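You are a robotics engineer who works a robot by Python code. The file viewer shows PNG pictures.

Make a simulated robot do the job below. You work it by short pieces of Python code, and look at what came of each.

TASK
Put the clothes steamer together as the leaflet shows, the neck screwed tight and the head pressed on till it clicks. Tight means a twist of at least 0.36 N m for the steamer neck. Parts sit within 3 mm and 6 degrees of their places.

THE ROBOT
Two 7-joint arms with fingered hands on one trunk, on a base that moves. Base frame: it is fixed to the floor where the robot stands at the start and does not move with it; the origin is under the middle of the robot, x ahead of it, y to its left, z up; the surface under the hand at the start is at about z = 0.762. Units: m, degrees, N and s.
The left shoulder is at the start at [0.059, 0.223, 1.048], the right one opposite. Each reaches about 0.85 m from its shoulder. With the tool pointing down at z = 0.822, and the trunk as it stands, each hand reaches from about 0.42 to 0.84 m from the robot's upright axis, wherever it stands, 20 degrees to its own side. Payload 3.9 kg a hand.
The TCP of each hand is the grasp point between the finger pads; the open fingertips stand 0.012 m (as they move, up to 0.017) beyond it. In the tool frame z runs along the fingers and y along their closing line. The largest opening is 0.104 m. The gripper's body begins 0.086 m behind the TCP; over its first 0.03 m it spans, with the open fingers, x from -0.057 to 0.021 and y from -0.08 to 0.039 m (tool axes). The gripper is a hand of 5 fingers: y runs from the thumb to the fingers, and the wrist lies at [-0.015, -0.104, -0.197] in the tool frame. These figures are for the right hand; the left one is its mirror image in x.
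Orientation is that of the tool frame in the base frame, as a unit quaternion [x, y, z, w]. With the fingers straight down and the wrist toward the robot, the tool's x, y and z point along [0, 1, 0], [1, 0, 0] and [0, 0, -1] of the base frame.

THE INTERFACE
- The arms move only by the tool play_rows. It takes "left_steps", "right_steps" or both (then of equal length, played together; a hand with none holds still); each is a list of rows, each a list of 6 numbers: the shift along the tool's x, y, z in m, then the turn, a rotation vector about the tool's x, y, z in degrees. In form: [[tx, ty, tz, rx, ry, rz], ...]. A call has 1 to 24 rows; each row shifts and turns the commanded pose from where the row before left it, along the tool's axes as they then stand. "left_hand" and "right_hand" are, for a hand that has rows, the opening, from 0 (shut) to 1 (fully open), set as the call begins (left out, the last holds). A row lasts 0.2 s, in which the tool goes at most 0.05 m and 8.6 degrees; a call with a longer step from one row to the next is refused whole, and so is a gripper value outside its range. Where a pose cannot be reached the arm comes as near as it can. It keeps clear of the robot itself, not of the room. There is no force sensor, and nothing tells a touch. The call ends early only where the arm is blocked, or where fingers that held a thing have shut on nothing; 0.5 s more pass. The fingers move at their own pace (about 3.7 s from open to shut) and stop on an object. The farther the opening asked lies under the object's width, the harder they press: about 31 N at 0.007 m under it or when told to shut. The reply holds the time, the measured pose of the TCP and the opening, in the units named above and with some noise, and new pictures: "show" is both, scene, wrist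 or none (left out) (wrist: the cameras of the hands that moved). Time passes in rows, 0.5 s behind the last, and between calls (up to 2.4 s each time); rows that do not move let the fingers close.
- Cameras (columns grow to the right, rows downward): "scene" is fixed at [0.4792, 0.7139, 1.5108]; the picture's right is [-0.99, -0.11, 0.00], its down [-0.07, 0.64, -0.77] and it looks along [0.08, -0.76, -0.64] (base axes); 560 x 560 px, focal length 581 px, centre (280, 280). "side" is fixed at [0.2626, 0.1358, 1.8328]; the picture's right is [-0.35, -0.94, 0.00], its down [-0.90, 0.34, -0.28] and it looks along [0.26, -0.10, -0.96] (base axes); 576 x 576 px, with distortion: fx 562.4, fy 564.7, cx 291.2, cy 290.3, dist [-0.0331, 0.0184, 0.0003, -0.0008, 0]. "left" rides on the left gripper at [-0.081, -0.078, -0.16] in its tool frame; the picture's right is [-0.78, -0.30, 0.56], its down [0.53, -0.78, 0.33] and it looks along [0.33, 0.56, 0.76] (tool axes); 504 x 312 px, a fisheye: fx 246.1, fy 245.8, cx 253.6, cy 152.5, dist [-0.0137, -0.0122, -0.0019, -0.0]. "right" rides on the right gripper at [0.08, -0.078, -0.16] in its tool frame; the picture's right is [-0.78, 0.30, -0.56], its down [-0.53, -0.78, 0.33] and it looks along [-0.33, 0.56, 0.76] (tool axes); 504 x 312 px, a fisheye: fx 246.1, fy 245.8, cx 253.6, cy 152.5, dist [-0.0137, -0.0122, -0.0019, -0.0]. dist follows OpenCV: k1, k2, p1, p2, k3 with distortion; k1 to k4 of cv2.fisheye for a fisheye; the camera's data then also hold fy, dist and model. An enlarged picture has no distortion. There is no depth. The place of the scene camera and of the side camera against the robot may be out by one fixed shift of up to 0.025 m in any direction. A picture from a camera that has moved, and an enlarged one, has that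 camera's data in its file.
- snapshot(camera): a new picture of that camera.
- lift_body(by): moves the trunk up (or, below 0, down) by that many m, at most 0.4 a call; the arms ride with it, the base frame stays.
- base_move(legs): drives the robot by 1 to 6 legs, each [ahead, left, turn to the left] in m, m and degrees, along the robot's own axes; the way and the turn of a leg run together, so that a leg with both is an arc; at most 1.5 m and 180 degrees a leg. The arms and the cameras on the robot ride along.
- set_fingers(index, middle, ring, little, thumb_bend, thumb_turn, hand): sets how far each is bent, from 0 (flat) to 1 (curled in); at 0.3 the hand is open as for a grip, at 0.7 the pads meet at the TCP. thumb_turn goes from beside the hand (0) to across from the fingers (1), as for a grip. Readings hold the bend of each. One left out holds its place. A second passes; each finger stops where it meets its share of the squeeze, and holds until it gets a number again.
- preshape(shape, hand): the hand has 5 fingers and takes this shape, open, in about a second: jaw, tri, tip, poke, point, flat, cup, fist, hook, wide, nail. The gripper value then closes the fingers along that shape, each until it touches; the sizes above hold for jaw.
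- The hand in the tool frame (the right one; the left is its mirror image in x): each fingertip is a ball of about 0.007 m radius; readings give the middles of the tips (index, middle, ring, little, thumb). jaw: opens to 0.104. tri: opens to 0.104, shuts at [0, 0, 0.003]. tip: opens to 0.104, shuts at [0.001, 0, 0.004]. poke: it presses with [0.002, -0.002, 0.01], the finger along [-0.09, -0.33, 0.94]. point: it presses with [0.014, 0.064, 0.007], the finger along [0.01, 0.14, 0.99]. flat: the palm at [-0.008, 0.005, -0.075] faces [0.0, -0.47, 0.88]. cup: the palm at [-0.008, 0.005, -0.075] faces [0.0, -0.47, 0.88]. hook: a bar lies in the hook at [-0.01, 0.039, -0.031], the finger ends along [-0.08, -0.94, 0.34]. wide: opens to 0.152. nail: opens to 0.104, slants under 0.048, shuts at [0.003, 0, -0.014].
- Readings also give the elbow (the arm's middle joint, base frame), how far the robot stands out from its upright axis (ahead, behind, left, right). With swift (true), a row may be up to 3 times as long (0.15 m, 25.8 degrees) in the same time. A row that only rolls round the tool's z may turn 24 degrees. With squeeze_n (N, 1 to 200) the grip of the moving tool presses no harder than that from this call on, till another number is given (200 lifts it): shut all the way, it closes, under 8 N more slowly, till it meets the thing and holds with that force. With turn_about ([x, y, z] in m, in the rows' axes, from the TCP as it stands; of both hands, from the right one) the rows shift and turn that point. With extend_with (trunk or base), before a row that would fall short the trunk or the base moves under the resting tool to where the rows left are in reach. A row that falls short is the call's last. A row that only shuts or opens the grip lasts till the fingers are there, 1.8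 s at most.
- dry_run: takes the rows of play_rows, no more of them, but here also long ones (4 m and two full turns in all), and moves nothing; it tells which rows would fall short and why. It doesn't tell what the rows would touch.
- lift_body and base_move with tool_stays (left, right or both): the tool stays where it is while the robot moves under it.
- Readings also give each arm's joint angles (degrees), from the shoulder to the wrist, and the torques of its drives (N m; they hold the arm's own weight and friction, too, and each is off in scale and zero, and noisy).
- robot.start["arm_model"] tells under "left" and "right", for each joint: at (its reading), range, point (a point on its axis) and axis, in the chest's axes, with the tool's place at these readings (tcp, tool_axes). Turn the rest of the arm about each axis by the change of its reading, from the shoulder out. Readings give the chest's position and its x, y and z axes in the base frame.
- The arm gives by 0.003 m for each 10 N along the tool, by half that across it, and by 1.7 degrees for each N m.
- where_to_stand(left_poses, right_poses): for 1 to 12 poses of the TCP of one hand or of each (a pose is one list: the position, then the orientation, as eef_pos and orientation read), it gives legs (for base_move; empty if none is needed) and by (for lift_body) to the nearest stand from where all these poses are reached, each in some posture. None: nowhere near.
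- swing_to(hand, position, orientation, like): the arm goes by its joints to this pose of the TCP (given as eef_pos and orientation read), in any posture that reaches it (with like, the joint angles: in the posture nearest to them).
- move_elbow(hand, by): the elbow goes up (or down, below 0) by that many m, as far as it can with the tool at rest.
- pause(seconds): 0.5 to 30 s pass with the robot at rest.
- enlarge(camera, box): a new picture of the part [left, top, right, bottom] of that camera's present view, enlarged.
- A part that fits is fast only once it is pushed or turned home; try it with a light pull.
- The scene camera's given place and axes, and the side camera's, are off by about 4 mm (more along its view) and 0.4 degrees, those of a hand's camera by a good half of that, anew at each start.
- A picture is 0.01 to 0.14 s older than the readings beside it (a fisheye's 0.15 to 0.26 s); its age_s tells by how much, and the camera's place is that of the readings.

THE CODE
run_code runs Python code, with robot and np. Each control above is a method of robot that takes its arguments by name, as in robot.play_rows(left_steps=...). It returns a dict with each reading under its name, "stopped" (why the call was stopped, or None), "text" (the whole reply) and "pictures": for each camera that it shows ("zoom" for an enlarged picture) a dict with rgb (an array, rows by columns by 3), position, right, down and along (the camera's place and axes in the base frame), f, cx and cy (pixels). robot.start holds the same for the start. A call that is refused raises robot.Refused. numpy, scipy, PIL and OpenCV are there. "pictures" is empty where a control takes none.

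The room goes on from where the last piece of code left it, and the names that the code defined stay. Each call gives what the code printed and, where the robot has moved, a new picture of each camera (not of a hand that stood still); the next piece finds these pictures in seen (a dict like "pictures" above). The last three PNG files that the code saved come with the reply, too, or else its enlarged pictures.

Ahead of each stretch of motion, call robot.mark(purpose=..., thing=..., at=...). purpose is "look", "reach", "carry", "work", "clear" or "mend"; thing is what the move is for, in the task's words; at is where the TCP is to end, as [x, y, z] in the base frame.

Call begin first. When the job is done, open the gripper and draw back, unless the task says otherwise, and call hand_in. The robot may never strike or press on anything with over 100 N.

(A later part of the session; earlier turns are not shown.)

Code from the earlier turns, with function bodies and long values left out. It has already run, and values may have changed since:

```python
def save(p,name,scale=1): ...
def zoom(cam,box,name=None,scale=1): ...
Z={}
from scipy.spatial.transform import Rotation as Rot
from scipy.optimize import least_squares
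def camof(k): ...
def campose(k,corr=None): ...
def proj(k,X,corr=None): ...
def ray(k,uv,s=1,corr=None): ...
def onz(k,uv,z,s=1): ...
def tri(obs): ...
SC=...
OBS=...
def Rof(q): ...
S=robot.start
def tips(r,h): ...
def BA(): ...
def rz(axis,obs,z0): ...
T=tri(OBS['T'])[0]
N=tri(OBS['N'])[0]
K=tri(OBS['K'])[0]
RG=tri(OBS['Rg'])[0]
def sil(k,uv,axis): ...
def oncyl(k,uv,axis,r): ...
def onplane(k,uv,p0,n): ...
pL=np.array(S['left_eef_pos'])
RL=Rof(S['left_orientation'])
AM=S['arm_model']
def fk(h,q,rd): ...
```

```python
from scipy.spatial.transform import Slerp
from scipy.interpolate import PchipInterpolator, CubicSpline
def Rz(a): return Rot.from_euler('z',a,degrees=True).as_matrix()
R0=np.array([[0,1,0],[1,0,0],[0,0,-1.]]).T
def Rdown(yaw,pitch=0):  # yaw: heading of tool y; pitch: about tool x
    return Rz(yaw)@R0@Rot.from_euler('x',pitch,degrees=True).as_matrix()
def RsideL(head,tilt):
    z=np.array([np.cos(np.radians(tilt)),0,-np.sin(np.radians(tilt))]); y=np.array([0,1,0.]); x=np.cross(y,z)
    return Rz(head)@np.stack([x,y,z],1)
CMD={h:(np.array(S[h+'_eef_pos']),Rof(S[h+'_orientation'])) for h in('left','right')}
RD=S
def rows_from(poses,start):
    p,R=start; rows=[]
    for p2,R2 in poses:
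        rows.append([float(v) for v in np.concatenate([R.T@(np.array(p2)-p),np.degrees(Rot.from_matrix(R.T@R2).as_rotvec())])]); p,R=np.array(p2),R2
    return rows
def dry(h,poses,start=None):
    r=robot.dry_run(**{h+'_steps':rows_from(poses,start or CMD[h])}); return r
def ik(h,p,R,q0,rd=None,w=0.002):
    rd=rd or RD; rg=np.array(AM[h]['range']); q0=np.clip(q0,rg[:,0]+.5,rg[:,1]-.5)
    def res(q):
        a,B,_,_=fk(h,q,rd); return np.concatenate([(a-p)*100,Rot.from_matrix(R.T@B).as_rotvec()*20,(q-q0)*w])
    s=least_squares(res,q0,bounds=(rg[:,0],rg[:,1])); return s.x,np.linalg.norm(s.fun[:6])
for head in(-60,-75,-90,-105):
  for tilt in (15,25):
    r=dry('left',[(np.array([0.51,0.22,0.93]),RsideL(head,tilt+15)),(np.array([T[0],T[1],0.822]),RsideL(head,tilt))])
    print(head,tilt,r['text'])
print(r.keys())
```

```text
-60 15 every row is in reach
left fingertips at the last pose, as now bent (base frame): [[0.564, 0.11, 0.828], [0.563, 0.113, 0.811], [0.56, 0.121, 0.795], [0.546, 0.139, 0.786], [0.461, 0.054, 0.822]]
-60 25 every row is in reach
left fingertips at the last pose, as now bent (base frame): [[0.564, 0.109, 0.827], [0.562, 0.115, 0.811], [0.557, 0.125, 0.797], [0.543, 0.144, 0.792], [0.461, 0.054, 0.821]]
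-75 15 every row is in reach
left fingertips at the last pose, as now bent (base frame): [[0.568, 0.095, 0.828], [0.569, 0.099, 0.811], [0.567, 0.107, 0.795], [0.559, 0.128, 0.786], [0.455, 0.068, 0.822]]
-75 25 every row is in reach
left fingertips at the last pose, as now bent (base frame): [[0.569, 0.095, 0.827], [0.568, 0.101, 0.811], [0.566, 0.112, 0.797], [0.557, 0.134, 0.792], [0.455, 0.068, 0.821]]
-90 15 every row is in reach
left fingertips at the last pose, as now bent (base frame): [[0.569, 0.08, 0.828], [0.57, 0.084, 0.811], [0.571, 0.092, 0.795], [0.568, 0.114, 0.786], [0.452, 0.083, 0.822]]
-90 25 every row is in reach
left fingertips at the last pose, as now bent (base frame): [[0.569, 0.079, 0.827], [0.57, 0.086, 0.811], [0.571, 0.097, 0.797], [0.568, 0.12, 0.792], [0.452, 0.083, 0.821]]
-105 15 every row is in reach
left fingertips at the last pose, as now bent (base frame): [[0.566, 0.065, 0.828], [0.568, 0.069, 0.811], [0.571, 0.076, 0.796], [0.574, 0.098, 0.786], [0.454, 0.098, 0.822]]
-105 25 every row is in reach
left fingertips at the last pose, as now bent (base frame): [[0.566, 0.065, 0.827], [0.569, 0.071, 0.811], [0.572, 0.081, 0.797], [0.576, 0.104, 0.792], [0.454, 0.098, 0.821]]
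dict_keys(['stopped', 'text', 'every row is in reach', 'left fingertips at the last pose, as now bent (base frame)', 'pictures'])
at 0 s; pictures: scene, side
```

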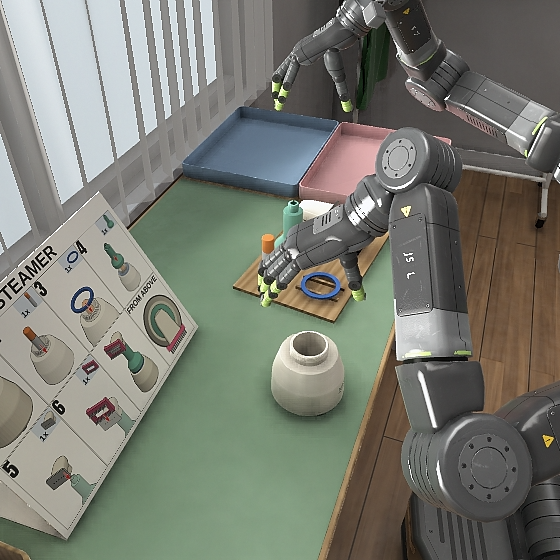

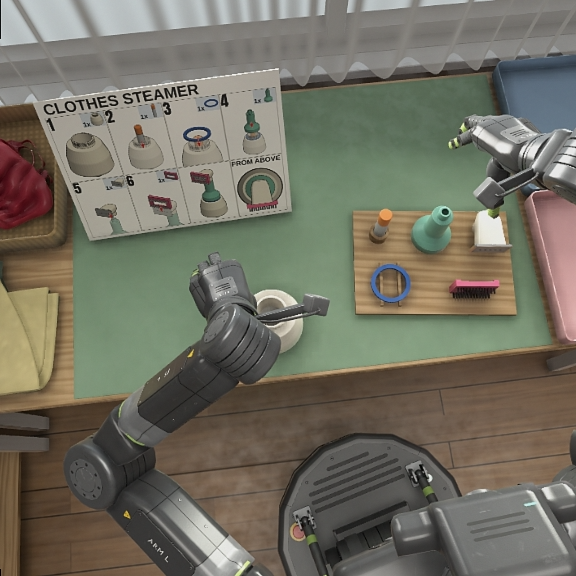

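```python
Z['sd_full']=zoom('side',[0,0,576,576],'z1.png',1.6); SC['sd_full']=1.6
def follow(h,poses,q0,n=12,start=None):
    p,R=start or CMD[h]; q=np.array(q0,float); out=[]
    for p2,R2 in poses:
        sl=Slerp([0,1],Rot.from_matrix([R,R2]))
        for s in np.linspace(0,1,n+1)[1:]:
            q,e=ik(h,p+(p2-p)*s,sl(s).as_matrix(),q)
        p,R=p2,R2; out.append((q.copy(),e,fk(h,q,RD)[2]))
    return out
for head in(-75,-90,-105):
  for tilt in (20,):
    o=follow('left',[(np.array([0.51,0.22,0.93]),RsideL(head,tilt+15)),(np.array([T[0],T[1],0.822]),RsideL(head,tilt))],S['left_joint angles'])
    for q,e,P in o: print(head,tilt,q.round(0),round(e,3),P[3],P[5],P[6])
for yaw in(0,30,60):
    o=follow('right',[(np.array([K[0],K[1],0.865]),Rdown(yaw)),(np.array([T[0],T[1],0.99]),Rdown(yaw+15)),(np.array([T[0],T[1],0.88]),Rdown(yaw+15))],S['right_joint angles'])
    for q,e,P in o: print(yaw,q.round(0),round(e,3),P[3],P[5])
for ys in ([30,60,90,120,150,180,210],[30,0,-30,-45,-60,-75,-90]):
    print(dry('right',[(np.array([T[0],T[1],0.945]),Rdown(y)) for y in ys])['text'])
    o=follow('right',[(np.array([T[0],T[1],0.945]),Rdown(y)) for y in ys],S['right_joint angles'],n=6)
    for y,(q,e,P) in zip(ys,o): print(y,q.round(0),round(e,3),P[3],P[5])
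```

```text
-75 20 [ 29.  55.  -4. 123.  67. -60.  69.] 0.0 [0.1412 0.4892 0.8748] [0.365  0.3574 1.0308] [0.4064 0.3311 1.0057]
-75 20 [ 17.  29. -17. 120.  41. -41.  71.] 0.0 [0.1148 0.378  0.7641] [0.3611 0.241  0.8753] [0.4039 0.2097 0.8604]
-90 20 [ 35.  51.  -4. 112.  85. -65.  46.] 0.0 [0.1642 0.4774 0.8695] [0.4055 0.3902 1.0309] [0.4387 0.3542 1.0057]
-90 20 [ 23.  31. -15. 111.  72. -46.  43.] 0.0 [0.1432 0.3858 0.7757] [0.4069 0.2745 0.8754] [0.44   0.2332 0.8604]
-105 20 [ 43.  47.  -7. 100.  97. -76.  28.] 0.0 [0.2002 0.4606 0.8712] [0.4531 0.4114 1.0309] [0.4758 0.3681 1.0057]
-105 20 [ 31.  29. -15.  98.  90. -59.  24.] 0.0 [0.182  0.3763 0.7852] [0.4597 0.2951 0.8754] [0.4811 0.2466 0.8604]
0 [  83.   39.  -63.   97. -131.   84. -130.] 0.0 [ 0.315  -0.4164  0.9778] [ 0.5043 -0.1953  1.0622]
0 [  99.    4.  -64.   92. -125.  101. -119.] 0.0 [ 0.3871 -0.2285  1.0544] [0.4144 0.0424 1.1872]
0 [  88.    7.  -72.   98. -134.   94. -114.] 0.0 [ 0.3812 -0.2457  0.9896] [0.4144 0.0425 1.0772]
30 [  80.   42.  -57.   92. -113.   73. -167.] 0.0 [ 0.3028 -0.4288  0.9698] [ 0.5258 -0.2455  1.0622]
30 [  97.    9.  -61.   91. -113.   87. -149.] 0.0 [ 0.3852 -0.2593  1.0427] [ 0.4482 -0.0005  1.1872]
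30 [  86.   13.  -68.   97. -122.   79. -148.] 0.0 [ 0.375  -0.277   0.9772] [ 0.4482 -0.0005  1.0772]
60 [ 125.   43. -125.   99.  -90.   32. -172.] 6.325 [ 0.2914 -0.4348  1.1428] [ 0.4997 -0.2355  1.0493]
60 [ 107.   16.  -75.   90.  -90.   69. -172.] 2.972 [ 0.3766 -0.2924  1.0934] [ 0.4654 -0.017   1.1835]
60 [ 108.   18.  -96.   94.  -90.   49. -172.] 2.366 [ 0.3742 -0.3034  1.0921] [ 0.4697 -0.0163  1.0748]
right hand would fall short: row 3, 4, 5, 6, 7 (row 3: joint 7 at its end (1 is at the shoulder); short by 0.001 m and 24.0 degrees; no clear posture reaches the last pose from here; it does with the base 0.071 m ahead and 0.071 to the left; it does with the tool turned by [29.0, -8.0, 0.0] degrees about the base axes; with extend_with the robot looks for a place from which the rows are in reach)
right fingertips at the last pose, as now bent (base frame): [[0.464, 0.05, 0.943], [0.454, 0.064, 0.942], [0.446, 0.079, 0.946], [0.44, 0.093, 0.965], [0.562, 0.113, 0.944]]
30 [  95.    9.  -67.   96. -123.   90. -131.] 0.0 [ 0.3847 -0.2575  1.0256] [0.4285 0.0188 1.1422]
60 [  92.   12.  -62.   90. -108.   80. -167.] 0.0 [ 0.3816 -0.2721  1.0119] [ 0.4722 -0.0139  1.1422]
90 [ 113.   18.  -91.   98.  -90.   53. -172.] 7.09 [ 0.3679 -0.3083  1.1193] [ 0.4411 -0.0145  1.1309]
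120 [ 135.   -9. -147.   57. -164.  -73.  -98.] 0.0 [ 0.3316 -0.1596  1.2192] [0.5766 0.0012 1.1422]
150 [ 127.  -14. -147.   41. -164.  -94. -118.] 2.765 [ 0.3461 -0.1323  1.1784] [0.6027 0.0238 1.1387]
180 [ 124.  -18. -147.   32. -164. -109. -137.] 7.147 [ 0.3473 -0.1109  1.1573] [0.6061 0.0459 1.1419]
210 [ 126.  -20. -147.   33. -164. -115. -157.] 12.431 [ 0.3382 -0.0985  1.167 ] [0.5903 0.0692 1.1544]
right hand would fall short: row 3, 4, 5, 6, 7 (row 3: the arm would meet the other arm; short by 0.0 m and 17.0 degrees; no clear posture reaches the last pose from here; it does with the base 0.1 m ahead and 0.0 to the left and the trunk moved by 0.15; it does with the tool turned by [30.0, 0.0, 0.0] degrees about the base axes; with extend_with the robot looks for a place from which the rows are in reach)
right fingertips at the last pose, as now bent (base frame): [[0.517, 0.026, 0.943], [0.5, 0.025, 0.942], [0.483, 0.025, 0.946], [0.468, 0.027, 0.965], [0.511, 0.143, 0.944]]
30 [  95.    9.  -67.   96. -123.   90. -131.] 0.0 [ 0.3847 -0.2575  1.0256] [0.4285 0.0188 1.1422]
0 [  97.    2.  -70.   93. -131.  106. -103.] 0.0 [ 0.387  -0.215   1.0382] [0.407  0.069  1.1422]
-30 [ 106.   -5.  -79.   81. -122.  115.  -74.] 0.0 [ 0.3812 -0.1726  1.0846] [0.4134 0.1232 1.1422]
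-45 [ 112.   -9.  -88.   73. -110.  115.  -60.] 0.0 [ 0.371  -0.1496  1.1183] [0.4269 0.1472 1.1422]
-60 [117. -14. -96.  63. -97. 115. -49.] 0.0 [ 0.3573 -0.1228  1.1408] [0.4461 0.1669 1.1422]
-75 [ 121.  -20. -105.   52.  -84.  115.  -41.] 0.0 [ 0.3409 -0.093   1.1541] [0.4698 0.181  1.1422]
-90 [ 124.  -23. -113.   45.  -70.  115.  -32.] 0.781 [ 0.3314 -0.0785  1.1598] [0.4903 0.1791 1.1438]
at 0 s; pictures: scene, side, z1.png
```

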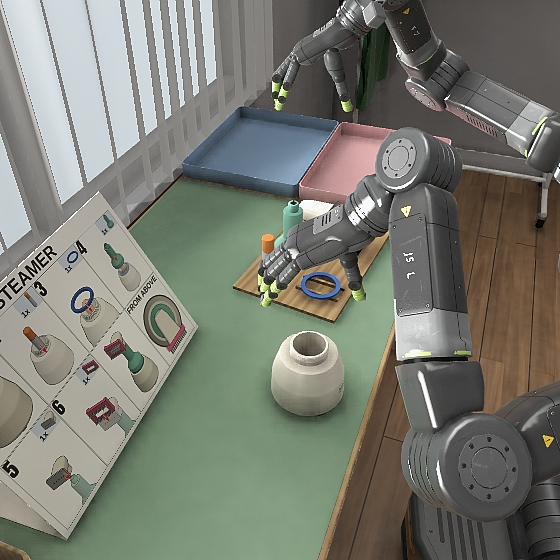

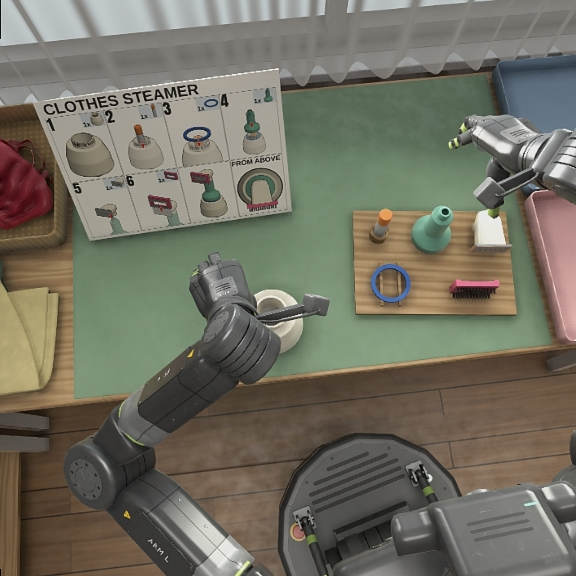

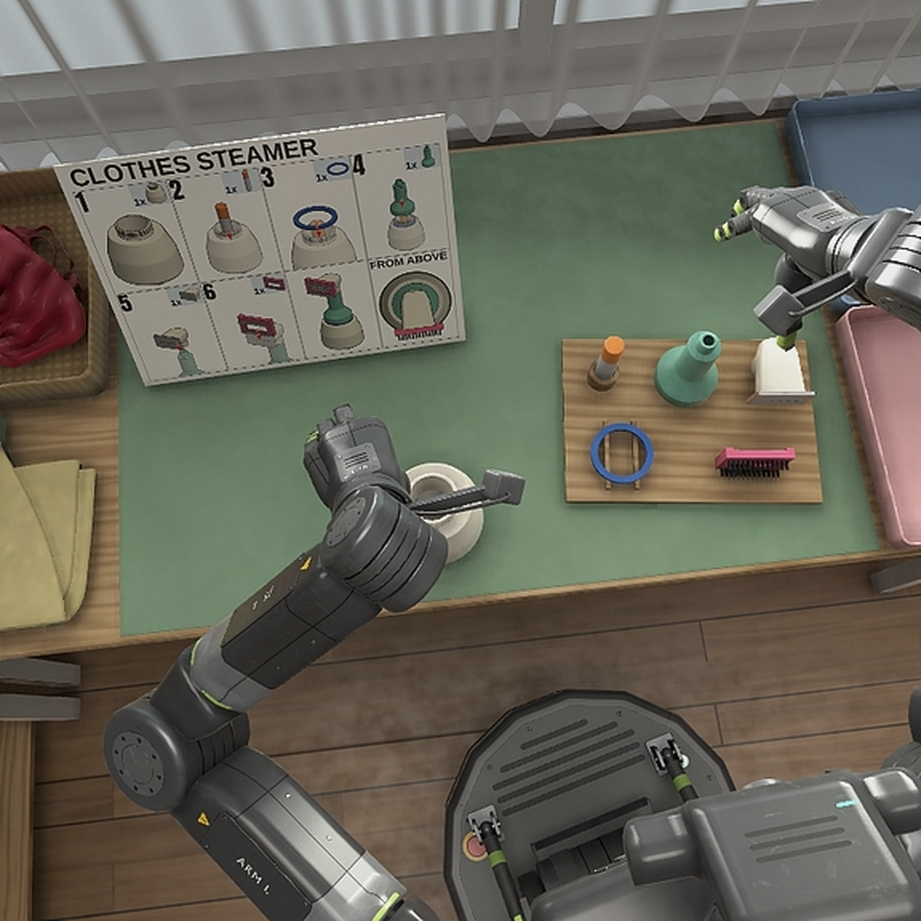

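```python
def path(start,wps,v=0.035,w=7.0,n=None,ease=True):
    P=[np.array(start[0],float)]+[np.array(a[0],float) for a in wps]; Rs=[start[1]]+[a[1] for a in wps]
    d=[max(np.linalg.norm(P[i+1]-P[i])/v,np.degrees(Rot.from_matrix(Rs[i].T@Rs[i+1]).magnitude())/w,1e-3) for i in range(len(P)-1)]
    s=np.concatenate([[0],np.cumsum(d)])
    fp=PchipInterpolator(s,np.array(P)); sl=Slerp(s,Rot.from_matrix(Rs))
    if n is None: n=int(np.ceil(s[-1]))+(2 if ease else 0)
    wt=np.ones(n)
    if ease and n>=5: wt[0]=wt[-1]=0.33; wt[1]=wt[-2]=0.7
    elif ease and n>=3: wt[0]=wt[-1]=0.55
    u=np.clip(np.cumsum(wt)/wt.sum()*s[-1],0,s[-1])
    return [(fp(x),sl(x).as_matrix()) for x in u]
LOG=[]
def report(r,hs=('left','right')):
    global RD; RD=r; LOG.append(r)
    print('t',r['time_s'],'stopped:',r['stopped'],'chest',r['chest position'])
    for h in hs:
        e=np.array(r[h+'_eef_pos'])-CMD[h][0]; er=np.degrees(Rot.from_matrix(Rof(r[h+'_orientation'])@CMD[h][1].T).as_rotvec())
        print(' ',h,r[h+'_eef_pos'],'err mm',(e*1000).round(1),'deg',er.round(2),'gap',r[h+'_finger_gap'],'bend',r[h+'_bend']); print('    q',r[h+'_joint angles'],'tq',r[h+'_joint torques'])
def play(left=None,right=None,quiet=False,**kw):
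    a=dict(kw); hs=[]
    for h,ps in(('left',left),('right',right)):
        if ps is not None: a[h+'_steps']=rows_from(ps,CMD[h]); hs.append(h)
    r=robot.play_rows(**a)
    for h,ps in(('left',left),('right',right)):
        if ps is not None: CMD[h]=(np.array(ps[-1][0]),ps[-1][1])
    if r['stopped']: print(r['text'])
    if quiet:
        global RD; RD=r; LOG.append(r)
    else: report(r,hs)
    return r
def hold(h,n=1): return [CMD[h]]*n
RLg=RsideL(-90,20); pLg=np.array([T[0],T[1]-0.002,0.820]); pLpre=pLg-0.09*RLg[:,2]
ps=path(CMD['left'],[(np.array([0.51,0.175,0.92]),RsideL(-90,42)),(pLpre,RLg)])
print(len(ps),dry('left',ps)['text'])
robot.mark(purpose='reach',thing='steamer tank',at=pLpre.tolist())
r=robot.preshape(shape='wide',hand='left'); report(r); print(r['left_fingertips'])
r=play(left=ps); print(r['text'])
```

```text
13 every row is in reach
left fingertips at the last pose, as now bent (base frame): [[0.569, 0.163, 0.856], [0.57, 0.167, 0.84], [0.571, 0.177, 0.825], [0.568, 0.2, 0.817], [0.452, 0.166, 0.85]]
t 0.9 stopped: None chest [0.022, -0.0009, 1.054]
  left [0.5079, 0.1342, 1.0211] err mm [ 0.   0.5 -0.1] deg [ 0.16 -0.   -0.  ] gap 0.1494 bend [0.15, 0.17, 0.16, 0.05, 0.0, 1.0]
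    q [93.2, 30.9, -47.3, 111.0, 58.6, -115.4, 58.8] tq [16.43, 0.75, 4.96, 0.99, -0.82, 0.61, -0.15]
  right [0.537, -0.2476, 1.1122] err mm [ 0.1  0.3 -0.2] deg [0. 0. 0.] gap 0.1036 bend [0.3, 0.3, 0.3, 0.3, 0.3, 0.97]
    q [108.5, 43.3, -50.8, 94.6, -109.8, 109.3, -139.2] tq [14.72, -0.12, 5.54, -0.41, -0.44, -0.31, -0.03]
[[-0.0063, 0.0811, -0.0126], [0.0108, 0.0817, -0.0122], [0.0276, 0.0795, -0.0132], [0.045, 0.0743, -0.0341], [0.0011, -0.0842, -0.0141]]
t 4.8 stopped: None chest [0.0204, -0.0011, 1.054]
  left [0.5116, 0.1655, 0.8517] err mm [ 0.2 -1.1  0.9] deg [ 0.22 -0.03 -0.18] gap 0.152 bend [0.14, 0.16, 0.13, 0.0, 0.0, 1.0]
    q [25.6, 52.5, -18.8, 109.3, 97.1, -36.7, 35.4] tq [10.12, 8.43, 5.76, 4.44, 0.32, 1.09, -0.29]
time_s: 4.8
left_eef_pos: [0.5116, 0.1655, 0.8517]
left_orientation: [0.581, 0.579, -0.405, 0.404]
left_finger_gap: 0.152
left_shape: wide
left_bend: [0.14, 0.16, 0.13, 0.0, 0.0, 1.0]
left_fingertips: [[-0.0064, 0.0815, -0.0149], [0.0116, 0.0837, -0.0127], [0.028, 0.0839, -0.0172], [0.0464, 0.0787, -0.0377], [-0.0004, -0.0839, -0.0151]]
left_joint angles: [25.6, 52.5, -18.8, 109.3, 97.1, -36.7, 35.4]
left_joint torques: [10.12, 8.43, 5.76, 4.44, 0.32, 1.09, -0.29]
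left_elbow: [0.1342, 0.4796, 0.8536]
right_eef_pos: [0.5369, -0.2472, 1.1128]
right_orientation: [0.707, 0.707, -0.001, -0.001]
right_finger_gap: 0.1036
right_shape: jaw
right_bend: [0.3, 0.3, 0.3, 0.3, 0.3, 0.97]
right_fingertips: [[0.0066, 0.0583, 0.0027], [-0.0109, 0.0598, 0.0043], [-0.0284, 0.0591, -0.0005], [-0.0433, 0.0575, -0.0196], [-0.0003, -0.059, 0.0023]]
right_joint angles: [108.6, 43.2, -50.9, 94.3, -109.8, 109.3, -139.3]
right_joint torques: [14.73, 0.16, 5.63, -0.24, -0.45, -0.37, -0.09]
right_elbow: [0.3052, -0.4348, 1.0985]
left joints allow a turn about the tool's z of: [170.0, -160.0]
trunk travel left (down, up): [-0.173, 0.219]
robot x, y, heading: [-0.0004, 0.0017, -0.2]
stands out: [0.614, 0.425, 0.559, 0.516]
chest position: [0.0204, -0.0011, 1.054]
chest axes: [[0.985, 0.0, -0.1725], [0.0, 1.0, -0.0002], [0.1725, 0.0002, 0.985]]
at 5 s; pictures: scene, left, side
```

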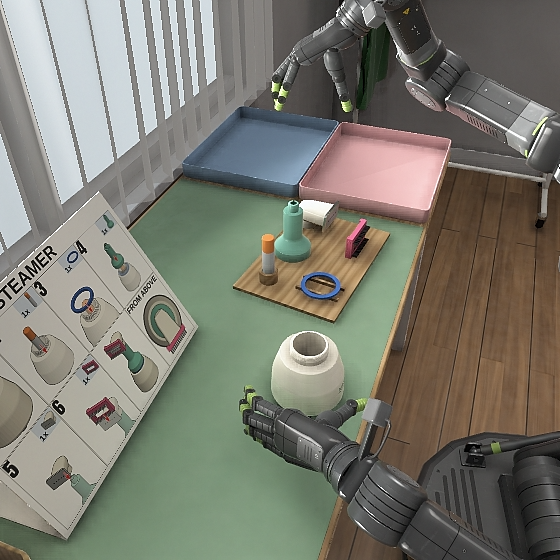

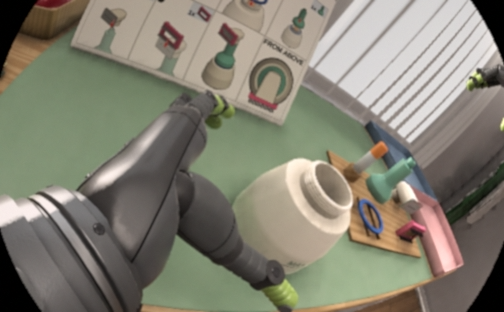

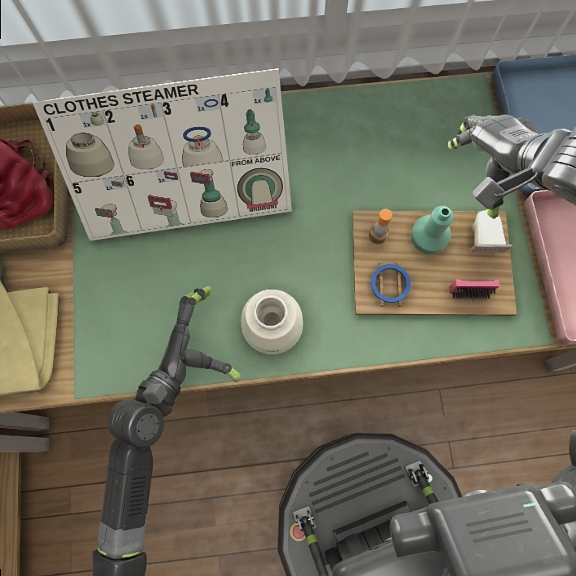

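```python
def Zm(k,box,name=None,s=None):
    c=camof(k); s=s or {'scene':1.8,'side':1.75,'left':2,'right':2}[c]
    Z[k]=zoom(c,box,name,s); SC[k]=s; return Z[k]
Zm('sd_tank',[224,272,320,368],'z1.png'); Zm('sc_head',[280,180,376,276],'z2.png'); Zm('l_tank2',[270,130,430,270],'z3.png')
Zm('sd_ring',[345,200,460,320]); Zm('sc_ring',[228,196,352,324]); Zm('r_ring',[68,185,140,250]); Zm('l_tank3',[283,146,367,236]);
```

```text
at 5 s; pictures: z1.png, z2.png, z3.png
```

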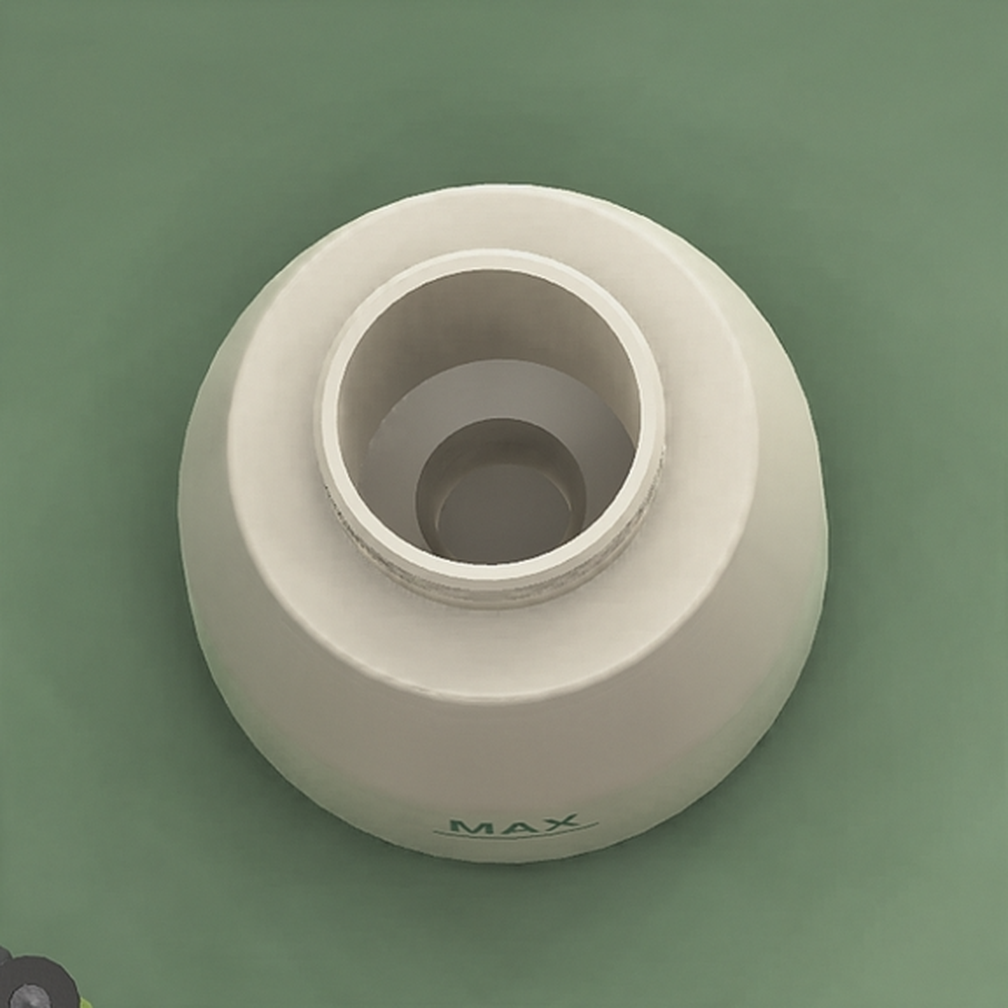

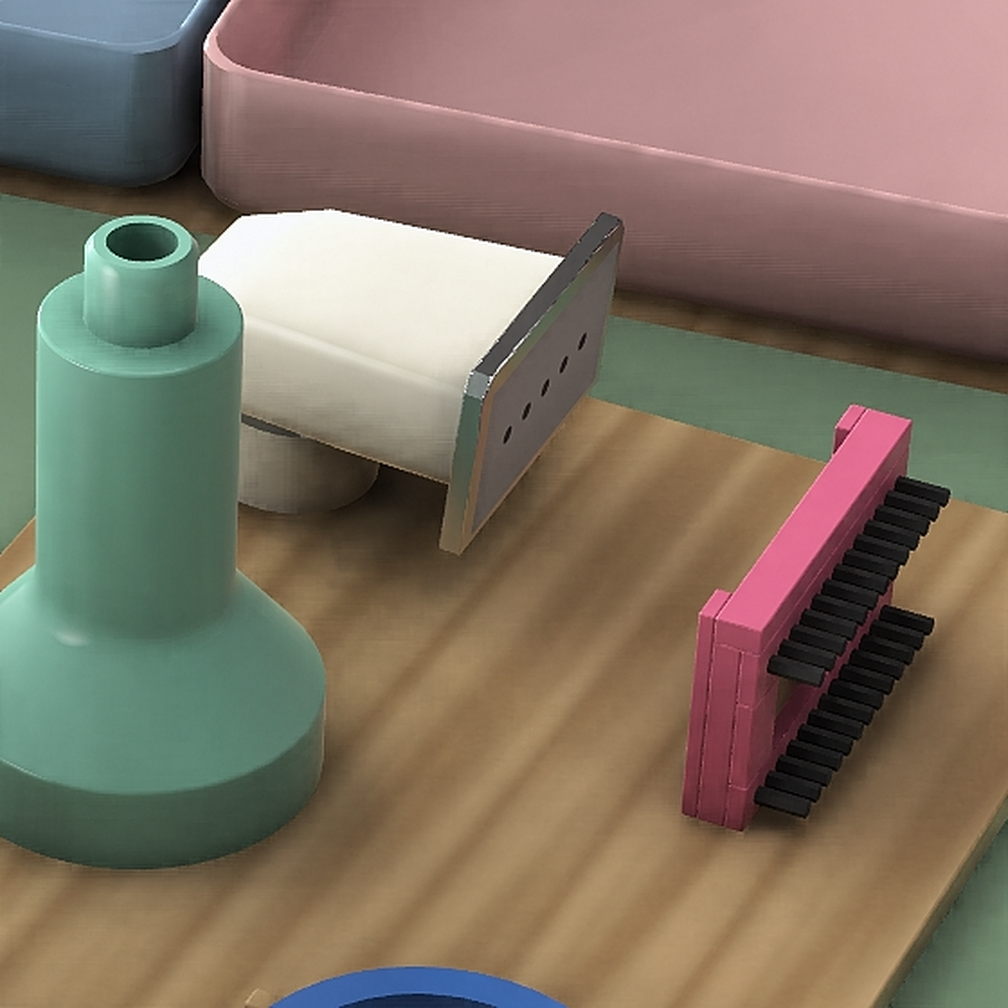

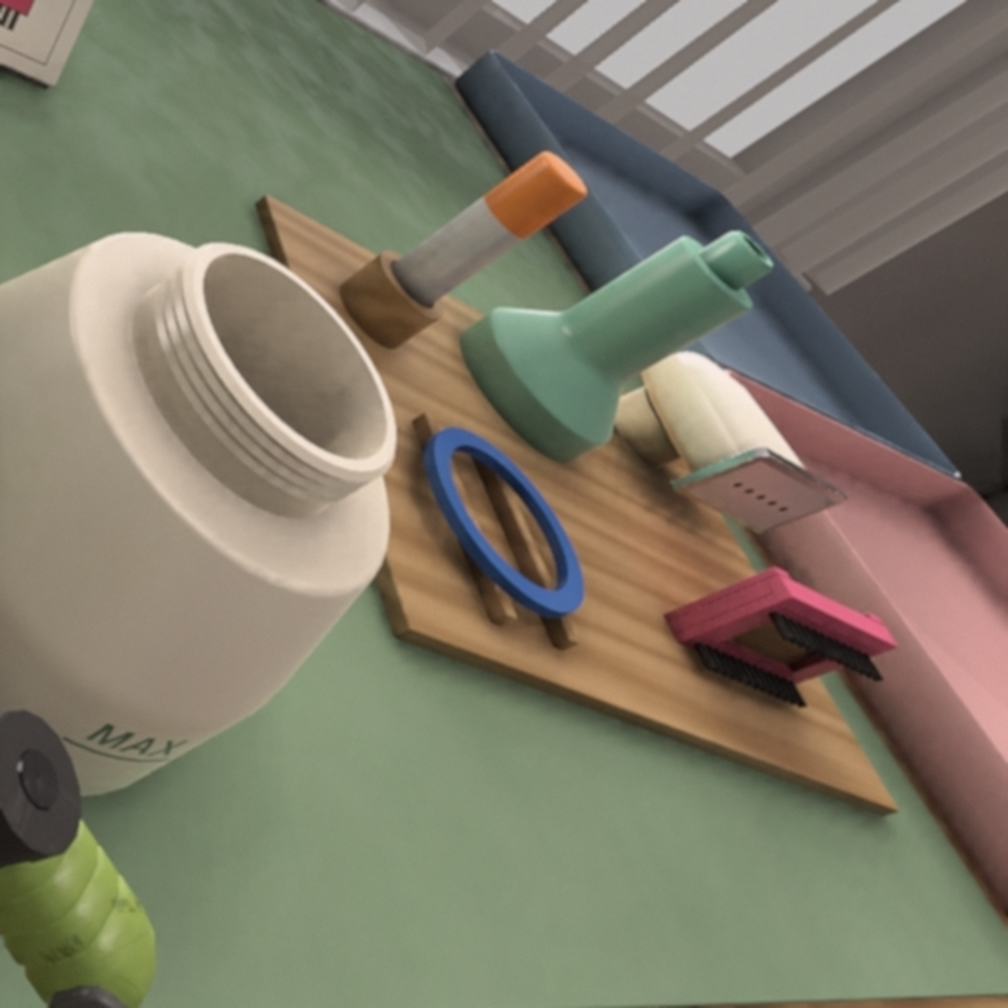

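```python
OBS['A']['l_tank2']=(266,194); OBS['B']['l_tank2']=(409,629); OBS['C']['l_tank2']=(897,811); OBS['T']['sd_tank']=(489.5,417); OBS['N']['sc_head']=(142,241); OBS['N']['r_neck']=(775,362); OBS['A']['r_cart']=(576,77)
OBS.update({'bFL':{'sd_brush':(262,442),'r_brush':(376,313),'sc_head':(763,632),'l_tank2':(789,586)},'bFR':{'sd_brush':(787,444),'r_brush':(745,704),'sc_head':(912,419),'l_tank2':(896,645)},'bBL':{'sd_brush':(256,361),'r_brush':(450,231),'sc_head':(700,613)},'bBR':{'sd_brush':(779,364),'r_brush':(813,617),'sc_head':(852,404)},'hc':{'sd_head':(510,659.5),'r_head':(375,665),'sc_head':(545,387.5),'l_tank2':(761,497)}})
BA()
for n in OBS: print(n,tri(OBS[n])[0],[float(a) for a in tri(OBS[n])[1]])
T=tri(OBS['T'])[0]; N=tri(OBS['N'])[0]; K=tri(OBS['K'])[0]; RG=tri(OBS['Rg'])[0]
pK=np.array([K[0],K[1],1.0])
q1,e=ik('right',pK,Rdown(45),np.array([90,42,-57,92,70,-75,10.])); print(q1,e)
q0=np.array(RD['right_joint angles'])
for s in np.linspace(0,1,11):
    a,B,P,_=fk('right',q0+(q1-q0)*s,RD); print(round(s,1),a,P[5])
for ys in ([60,90,105,120,135,150,165],[30,0,-15,-30,-45,-60]):
    o=follow('right',[(np.array([T[0],T[1],0.945]),Rdown(y)) for y in ys],q1,n=6,start=(pK,Rdown(45)))
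    for y,(q,e,P) in zip(ys,o): print(y,q.round(0),round(e,3),P[3],P[5])
for p in([0.503,-0.161,0.79],[0.53,-0.38,0.82],[0.44,-0.31,0.81],[0.51,0.084,1.03],[0.46,0.1,1.09]):
    o=follow('right',[(np.array(p),Rdown(69))],q1,n=8,start=(pK,Rdown(45))); print(p,o[0][0].round(0),o[0][1])
```

```text
scene [11.7388 -8.7518 10.9806] [ 0.0581  0.1933 -0.046 ]
side [11.7146 -3.2801  9.0996] [-0.054  -0.1359 -0.1118]
left [-0.4588  2.11   -1.3199] [ 0.2634  0.0512 -0.0926]
right [ 1.5512 -0.7695  2.0316] [ 0.0081 -0.0819  0.0185]
cost 53.82976563806113
A [ 0.6768 -0.1531  0.772 ] [0.6, 0.3, 1.3, 0.2, 0.5, 0.2]
B [ 0.4738 -0.0752  0.7721] [0.5, 0.1, 1.6, 0.9, 0.2, 0.9]
C [ 0.3602 -0.3711  0.7722] [0.2, 0.2, 0.4]
N [ 0.5698 -0.278   0.8944] [0.6, 0.7, 0.1, 0.4, 0.1, 0.2, 0.2]
K [ 0.6087 -0.18    0.8767] [0.3, 0.4, 0.6, 0.1]
Rg [ 0.5031 -0.1609  0.7868] [1.1, 0.9, 1.3, 1.0]
T [0.5114 0.0841 0.8735] [0.3, 0.2, 0.3, 0.1]
LTR [ 0.8679 -0.0662  1.0273] [0.5, 0.5, 0.6]
LBR [ 0.7212 -0.0347  0.7701] [0.6, 0.1, 0.3, 0.7, 0.3]
LBL [0.8056 0.3733 0.7718] [0.4, 0.1, 0.5]
G34 [0.8105 0.0572 0.8893] [0.2, 0.2, 0.3, 0.4]
G23 [0.8304 0.1546 0.8898] [0.9, 0.1, 0.7, 0.4]
G12 [0.8506 0.2524 0.8899] [0.1, 0.2, 0.8, 0.7]
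GBR [ 0.7271 -0.027   0.7769] [0.8, 1.0, 0.3]
bFL [ 0.4471 -0.265   0.8232] [0.8, 0.9, 1.1, 2.6]
bFR [ 0.4172 -0.3416  0.8225] [0.0, 0.1, 0.3, 0.4]
bBL [ 0.4586 -0.2697  0.8226] [0.1, 0.0, 0.1]
bBR [ 0.4293 -0.3464  0.8224] [0.1, 0.1, 0.2]
hc [ 0.4916 -0.3633  0.8105] [0.2, 0.1, 0.2, 0.4]
[ 95.6369  36.8704 -53.9205  78.8728  83.2886 -85.2526  -6.1628] 0.0006581479513573782
0.0 [ 0.534  -0.2482  1.1144] [ 0.4298 -0.2631  1.3118]
0.1 [ 0.5282 -0.1434  1.1345] [ 0.4429 -0.2634  1.3029]
0.2 [ 0.5025 -0.0664  1.1985] [ 0.4558 -0.2636  1.2934]
0.3 [ 0.4894 -0.0412  1.2915] [ 0.4683 -0.2637  1.2832]
0.4 [ 0.5139 -0.0694  1.3779] [ 0.4805 -0.2639  1.2725]
0.5 [ 0.5788 -0.1309  1.4188] [ 0.4923 -0.264   1.2613]
0.6 [ 0.6617 -0.194   1.3916] [ 0.5038 -0.2641  1.2495]
0.7 [ 0.7266 -0.2318  1.3015] [ 0.5149 -0.2642  1.2372]
0.8 [ 0.7426 -0.2336  1.1798] [ 0.5255 -0.2643  1.2244]
0.9 [ 0.6987 -0.2088  1.0683] [ 0.5357 -0.2644  1.211 ]
1.0 [ 0.6087 -0.18    1.    ] [ 0.5455 -0.2645  1.1972]
60 [ 93.  12. -63.  90.  74. -79.  14.] 0.0 [ 0.3802 -0.2744  1.0177] [ 0.4722 -0.0139  1.1422]
90 [ 92.   8. -59.  76.  90. -83. -25.] 0.0 [ 0.3822 -0.253   1.0122] [ 0.5264 -0.0203  1.1422]
105 [ 93.   4. -58.  67.  96. -89. -43.] 0.0 [ 0.384  -0.2313  1.0174] [ 0.553  -0.0129  1.1422]
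120 [ 95.  -1. -57.  57. 101. -97. -60.] 0.0 [ 0.3843 -0.2036  1.0287] [0.5766 0.0012 1.1422]
135 [  98.   -6.  -58.   44.  103. -106.  -77.] 0.0 [ 0.3811 -0.17    1.046 ] [0.5959 0.0209 1.1422]
150 [ 102.  -14.  -60.   28.  102. -115.  -97.] 0.0 [ 0.37   -0.1265  1.0703] [0.6094 0.0449 1.1422]
165 [ 114.  -22. -127.   15.  164. -115. -124.] 0.665 [ 0.349  -0.0874  1.1119] [0.6082 0.0665 1.1432]
30 [ 95.   9. -67.  96.  58. -89.  49.] 0.0 [ 0.3831 -0.2587  1.0294] [0.4285 0.0188 1.1422]
0 [  98.    2.  -71.   92.   50. -105.   78.] 0.0 [ 0.3854 -0.2162  1.0422] [0.4069 0.069  1.1422]
-15 [  98.   -3.  -71.   87.   48. -113.   90.] 0.0 [ 0.3838 -0.1899  1.046 ] [0.4066 0.0966 1.1422]
-30 [ 105.   -6.  -79.   81.   58. -115.  106.] 0.0 [ 0.3795 -0.1721  1.0834] [0.4134 0.1233 1.1422]
-45 [ 112.  -10.  -88.   72.   70. -115.  119.] 0.0 [ 0.3694 -0.1492  1.1173] [0.4269 0.1473 1.1422]
-60 [ 117.  -15.  -95.   63.   82. -115.  130.] 0.0 [ 0.3556 -0.1222  1.1399] [0.4461 0.167  1.1422]
[0.503, -0.161, 0.79] [ 67.  49. -57. 102.  87. -67. -26.] 9.219348370013285e-05
[0.53, -0.38, 0.82] [ 68.  61. -47.  76. 104. -82. -61.] 0.00018055520413700927
[0.44, -0.31, 0.81] [ 59.  75. -49. 107. 107. -66. -46.] 0.0002799826694833903
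[0.51, 0.084, 1.03] [102.   9. -58.  80.  85. -85.   2.] 8.414386104423405e-05
[0.46, 0.1, 1.09] [109.   6. -56.  83.  88. -89.  10.] 9.689316329361184e-05
at 5 s; pictures: none, as the robot has not moved
```

```python
del OBS['bFL']['l_tank2']
def quat(R): return Rot.from_matrix(R).as_quat().tolist()
pK=np.array([K[0],K[1],0.99]); RK=Rdown(50)
q1,e=ik('right',pK,RK,q1)
robot.mark(purpose='reach',thing='steamer cartridge',at=pK.tolist())
r=robot.preshape(shape='tri',hand='right'); report(r,['right']); print(r['right_fingertips'])
try:
    r=robot.swing_to(hand='right',position=pK.tolist(),orientation=quat(RK),like=q1.round(1).tolist())
    CMD['right']=(pK,RK); report(r); print(r['text'])
except robot.Refused as ex: print('refused',ex)
```

```text
t 5.7 stopped: None chest [0.0204, -0.001, 1.054]
  right [0.5369, -0.2472, 1.1128] err mm [0.  0.7 0.4] deg [0. 0. 0.] gap 0.1022 bend [0.31, 0.3, 0.94, 0.92, 0.3, 0.97]
    q [108.6, 43.2, -50.9, 94.3, -109.8, 109.3, -139.3] tq [15.13, -0.04, 5.28, -0.51, -0.4, -0.3, -0.07]
[[0.0071, 0.058, 0.0033], [-0.0084, 0.0582, 0.0033], [-0.0259, -0.0068, -0.0527], [-0.0365, -0.0086, -0.0556], [-0.0003, -0.059, 0.0023]]
t 12.7 stopped: None chest [0.0211, 0.0011, 1.0546]
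  left [0.5112, 0.1672, 0.8505] err mm [-0.2  0.6 -0.3] deg [ 0.1   0.18 -0.03] gap 0.152 bend [0.14, 0.16, 0.13, 0.0, 0.0, 1.0]
    q [25.5, 52.3, -18.8, 109.1, 97.2, -36.7, 35.0] tq [10.5, 8.42, 5.69, 4.84, 0.31, 1.06, -0.25]
  right [0.6086, -0.18, 0.9904] err mm [-0.1  0.   0.4] deg [-0.11  0.04  0.12] gap 0.1024 bend [0.31, 0.3, 0.95, 0.96, 0.3, 0.97]
    q [93.7, 36.7, -52.0, 78.2, 84.8, -86.0, -11.9] tq [17.66, 2.2, 6.42, 1.57, 0.21, 0.99, 0.0]
time_s: 12.7
left_eef_pos: [0.5112, 0.1672, 0.8505]
left_orientation: [0.579, 0.58, -0.406, 0.404]
left_finger_gap: 0.152
left_shape: wide
left_bend: [0.14, 0.16, 0.13, 0.0, 0.0, 1.0]
left_fingertips: [[-0.0064, 0.0815, -0.0149], [0.0116, 0.0837, -0.0127], [0.028, 0.0839, -0.0172], [0.0464, 0.0787, -0.0377], [-0.0004, -0.0839, -0.0151]]
left_joint angles: [25.5, 52.3, -18.8, 109.1, 97.2, -36.7, 35.0]
left_joint torques: [10.5, 8.42, 5.69, 4.84, 0.31, 1.06, -0.25]
left_elbow: [0.1312, 0.4779, 0.8554]
right_eef_pos: [0.6086, -0.18, 0.9904]
right_orientation: [0.341, 0.94, -0.001, 0.0]
right_finger_gap: 0.1024
right_shape: tri
right_bend: [0.31, 0.3, 0.95, 0.96, 0.3, 0.97]
right_fingertips: [[0.0071, 0.058, 0.0033], [-0.0084, 0.0582, 0.0033], [-0.0244, -0.0068, -0.055], [-0.0363, -0.0093, -0.0603], [-0.0004, -0.0604, 0.0023]]
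right_joint angles: [93.7, 36.7, -52.0, 78.2, 84.8, -86.0, -11.9]
right_joint torques: [17.66, 2.2, 6.42, 1.57, 0.21, 0.99, 0.0]
right_elbow: [0.3303, -0.4063, 1.0295]
trunk travel left (down, up): [-0.173, 0.219]
robot x, y, heading: [-0.0004, 0.0017, -0.2]
stands out: [0.672, 0.424, 0.558, 0.485]
chest position: [0.0211, 0.0011, 1.0546]
chest axes: [[0.9852, -0.0001, -0.1714], [0.0, 1.0, -0.0004], [0.1714, 0.0004, 0.9852]]
at 13 s; pictures: scene, right, side
```

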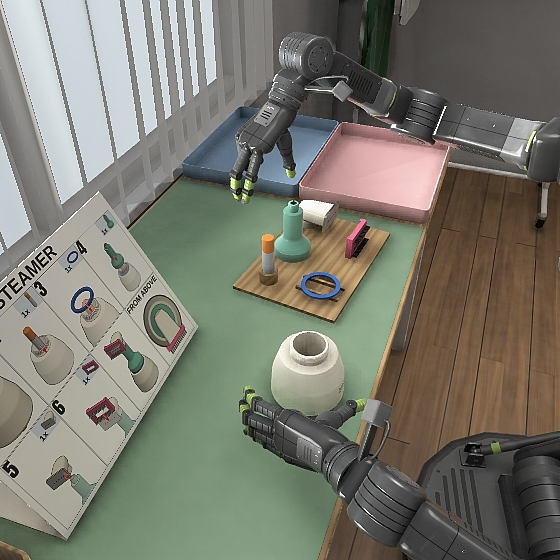

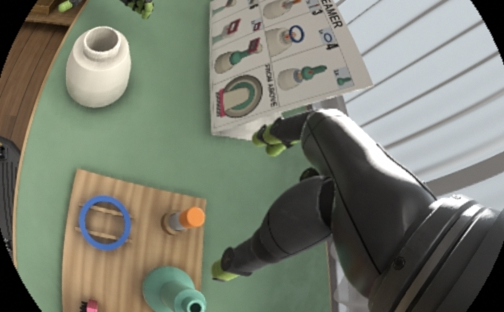

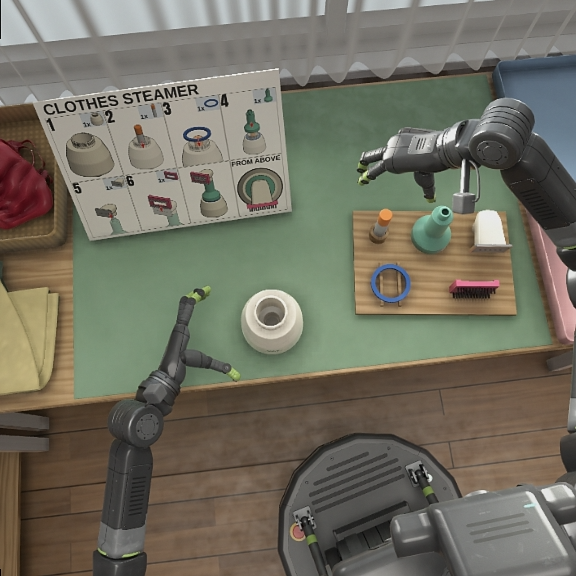

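```python
Zm('r_b2',[62,160,222,312],'z1.png'); Zm('r_t2',[60,15,140,110],'z2.png'); Zm('sd_head2',[440,185,536,281],'z3.png'); Zm('r_l2',[200,0,380,140]); Zm('sc_h2',[215,110,315,210]); Zm('sd_h2',[345,110,455,220]); RD2=RD
for n in ['A','B','N','K','Rg']: print(n,proj('r_b2',tri(OBS[n])[0])*2)
print(proj('r_t2',T)*2)
```

```text
A [951.5145 191.4263]
B [375.4378  95.0594]
N [879.1745 666.6464]
K [911.4219 257.449 ]
Rg [507.0558 314.5789]
[617.2036 429.3482]
at 13 s; pictures: z1.png, z2.png, z3.png
```

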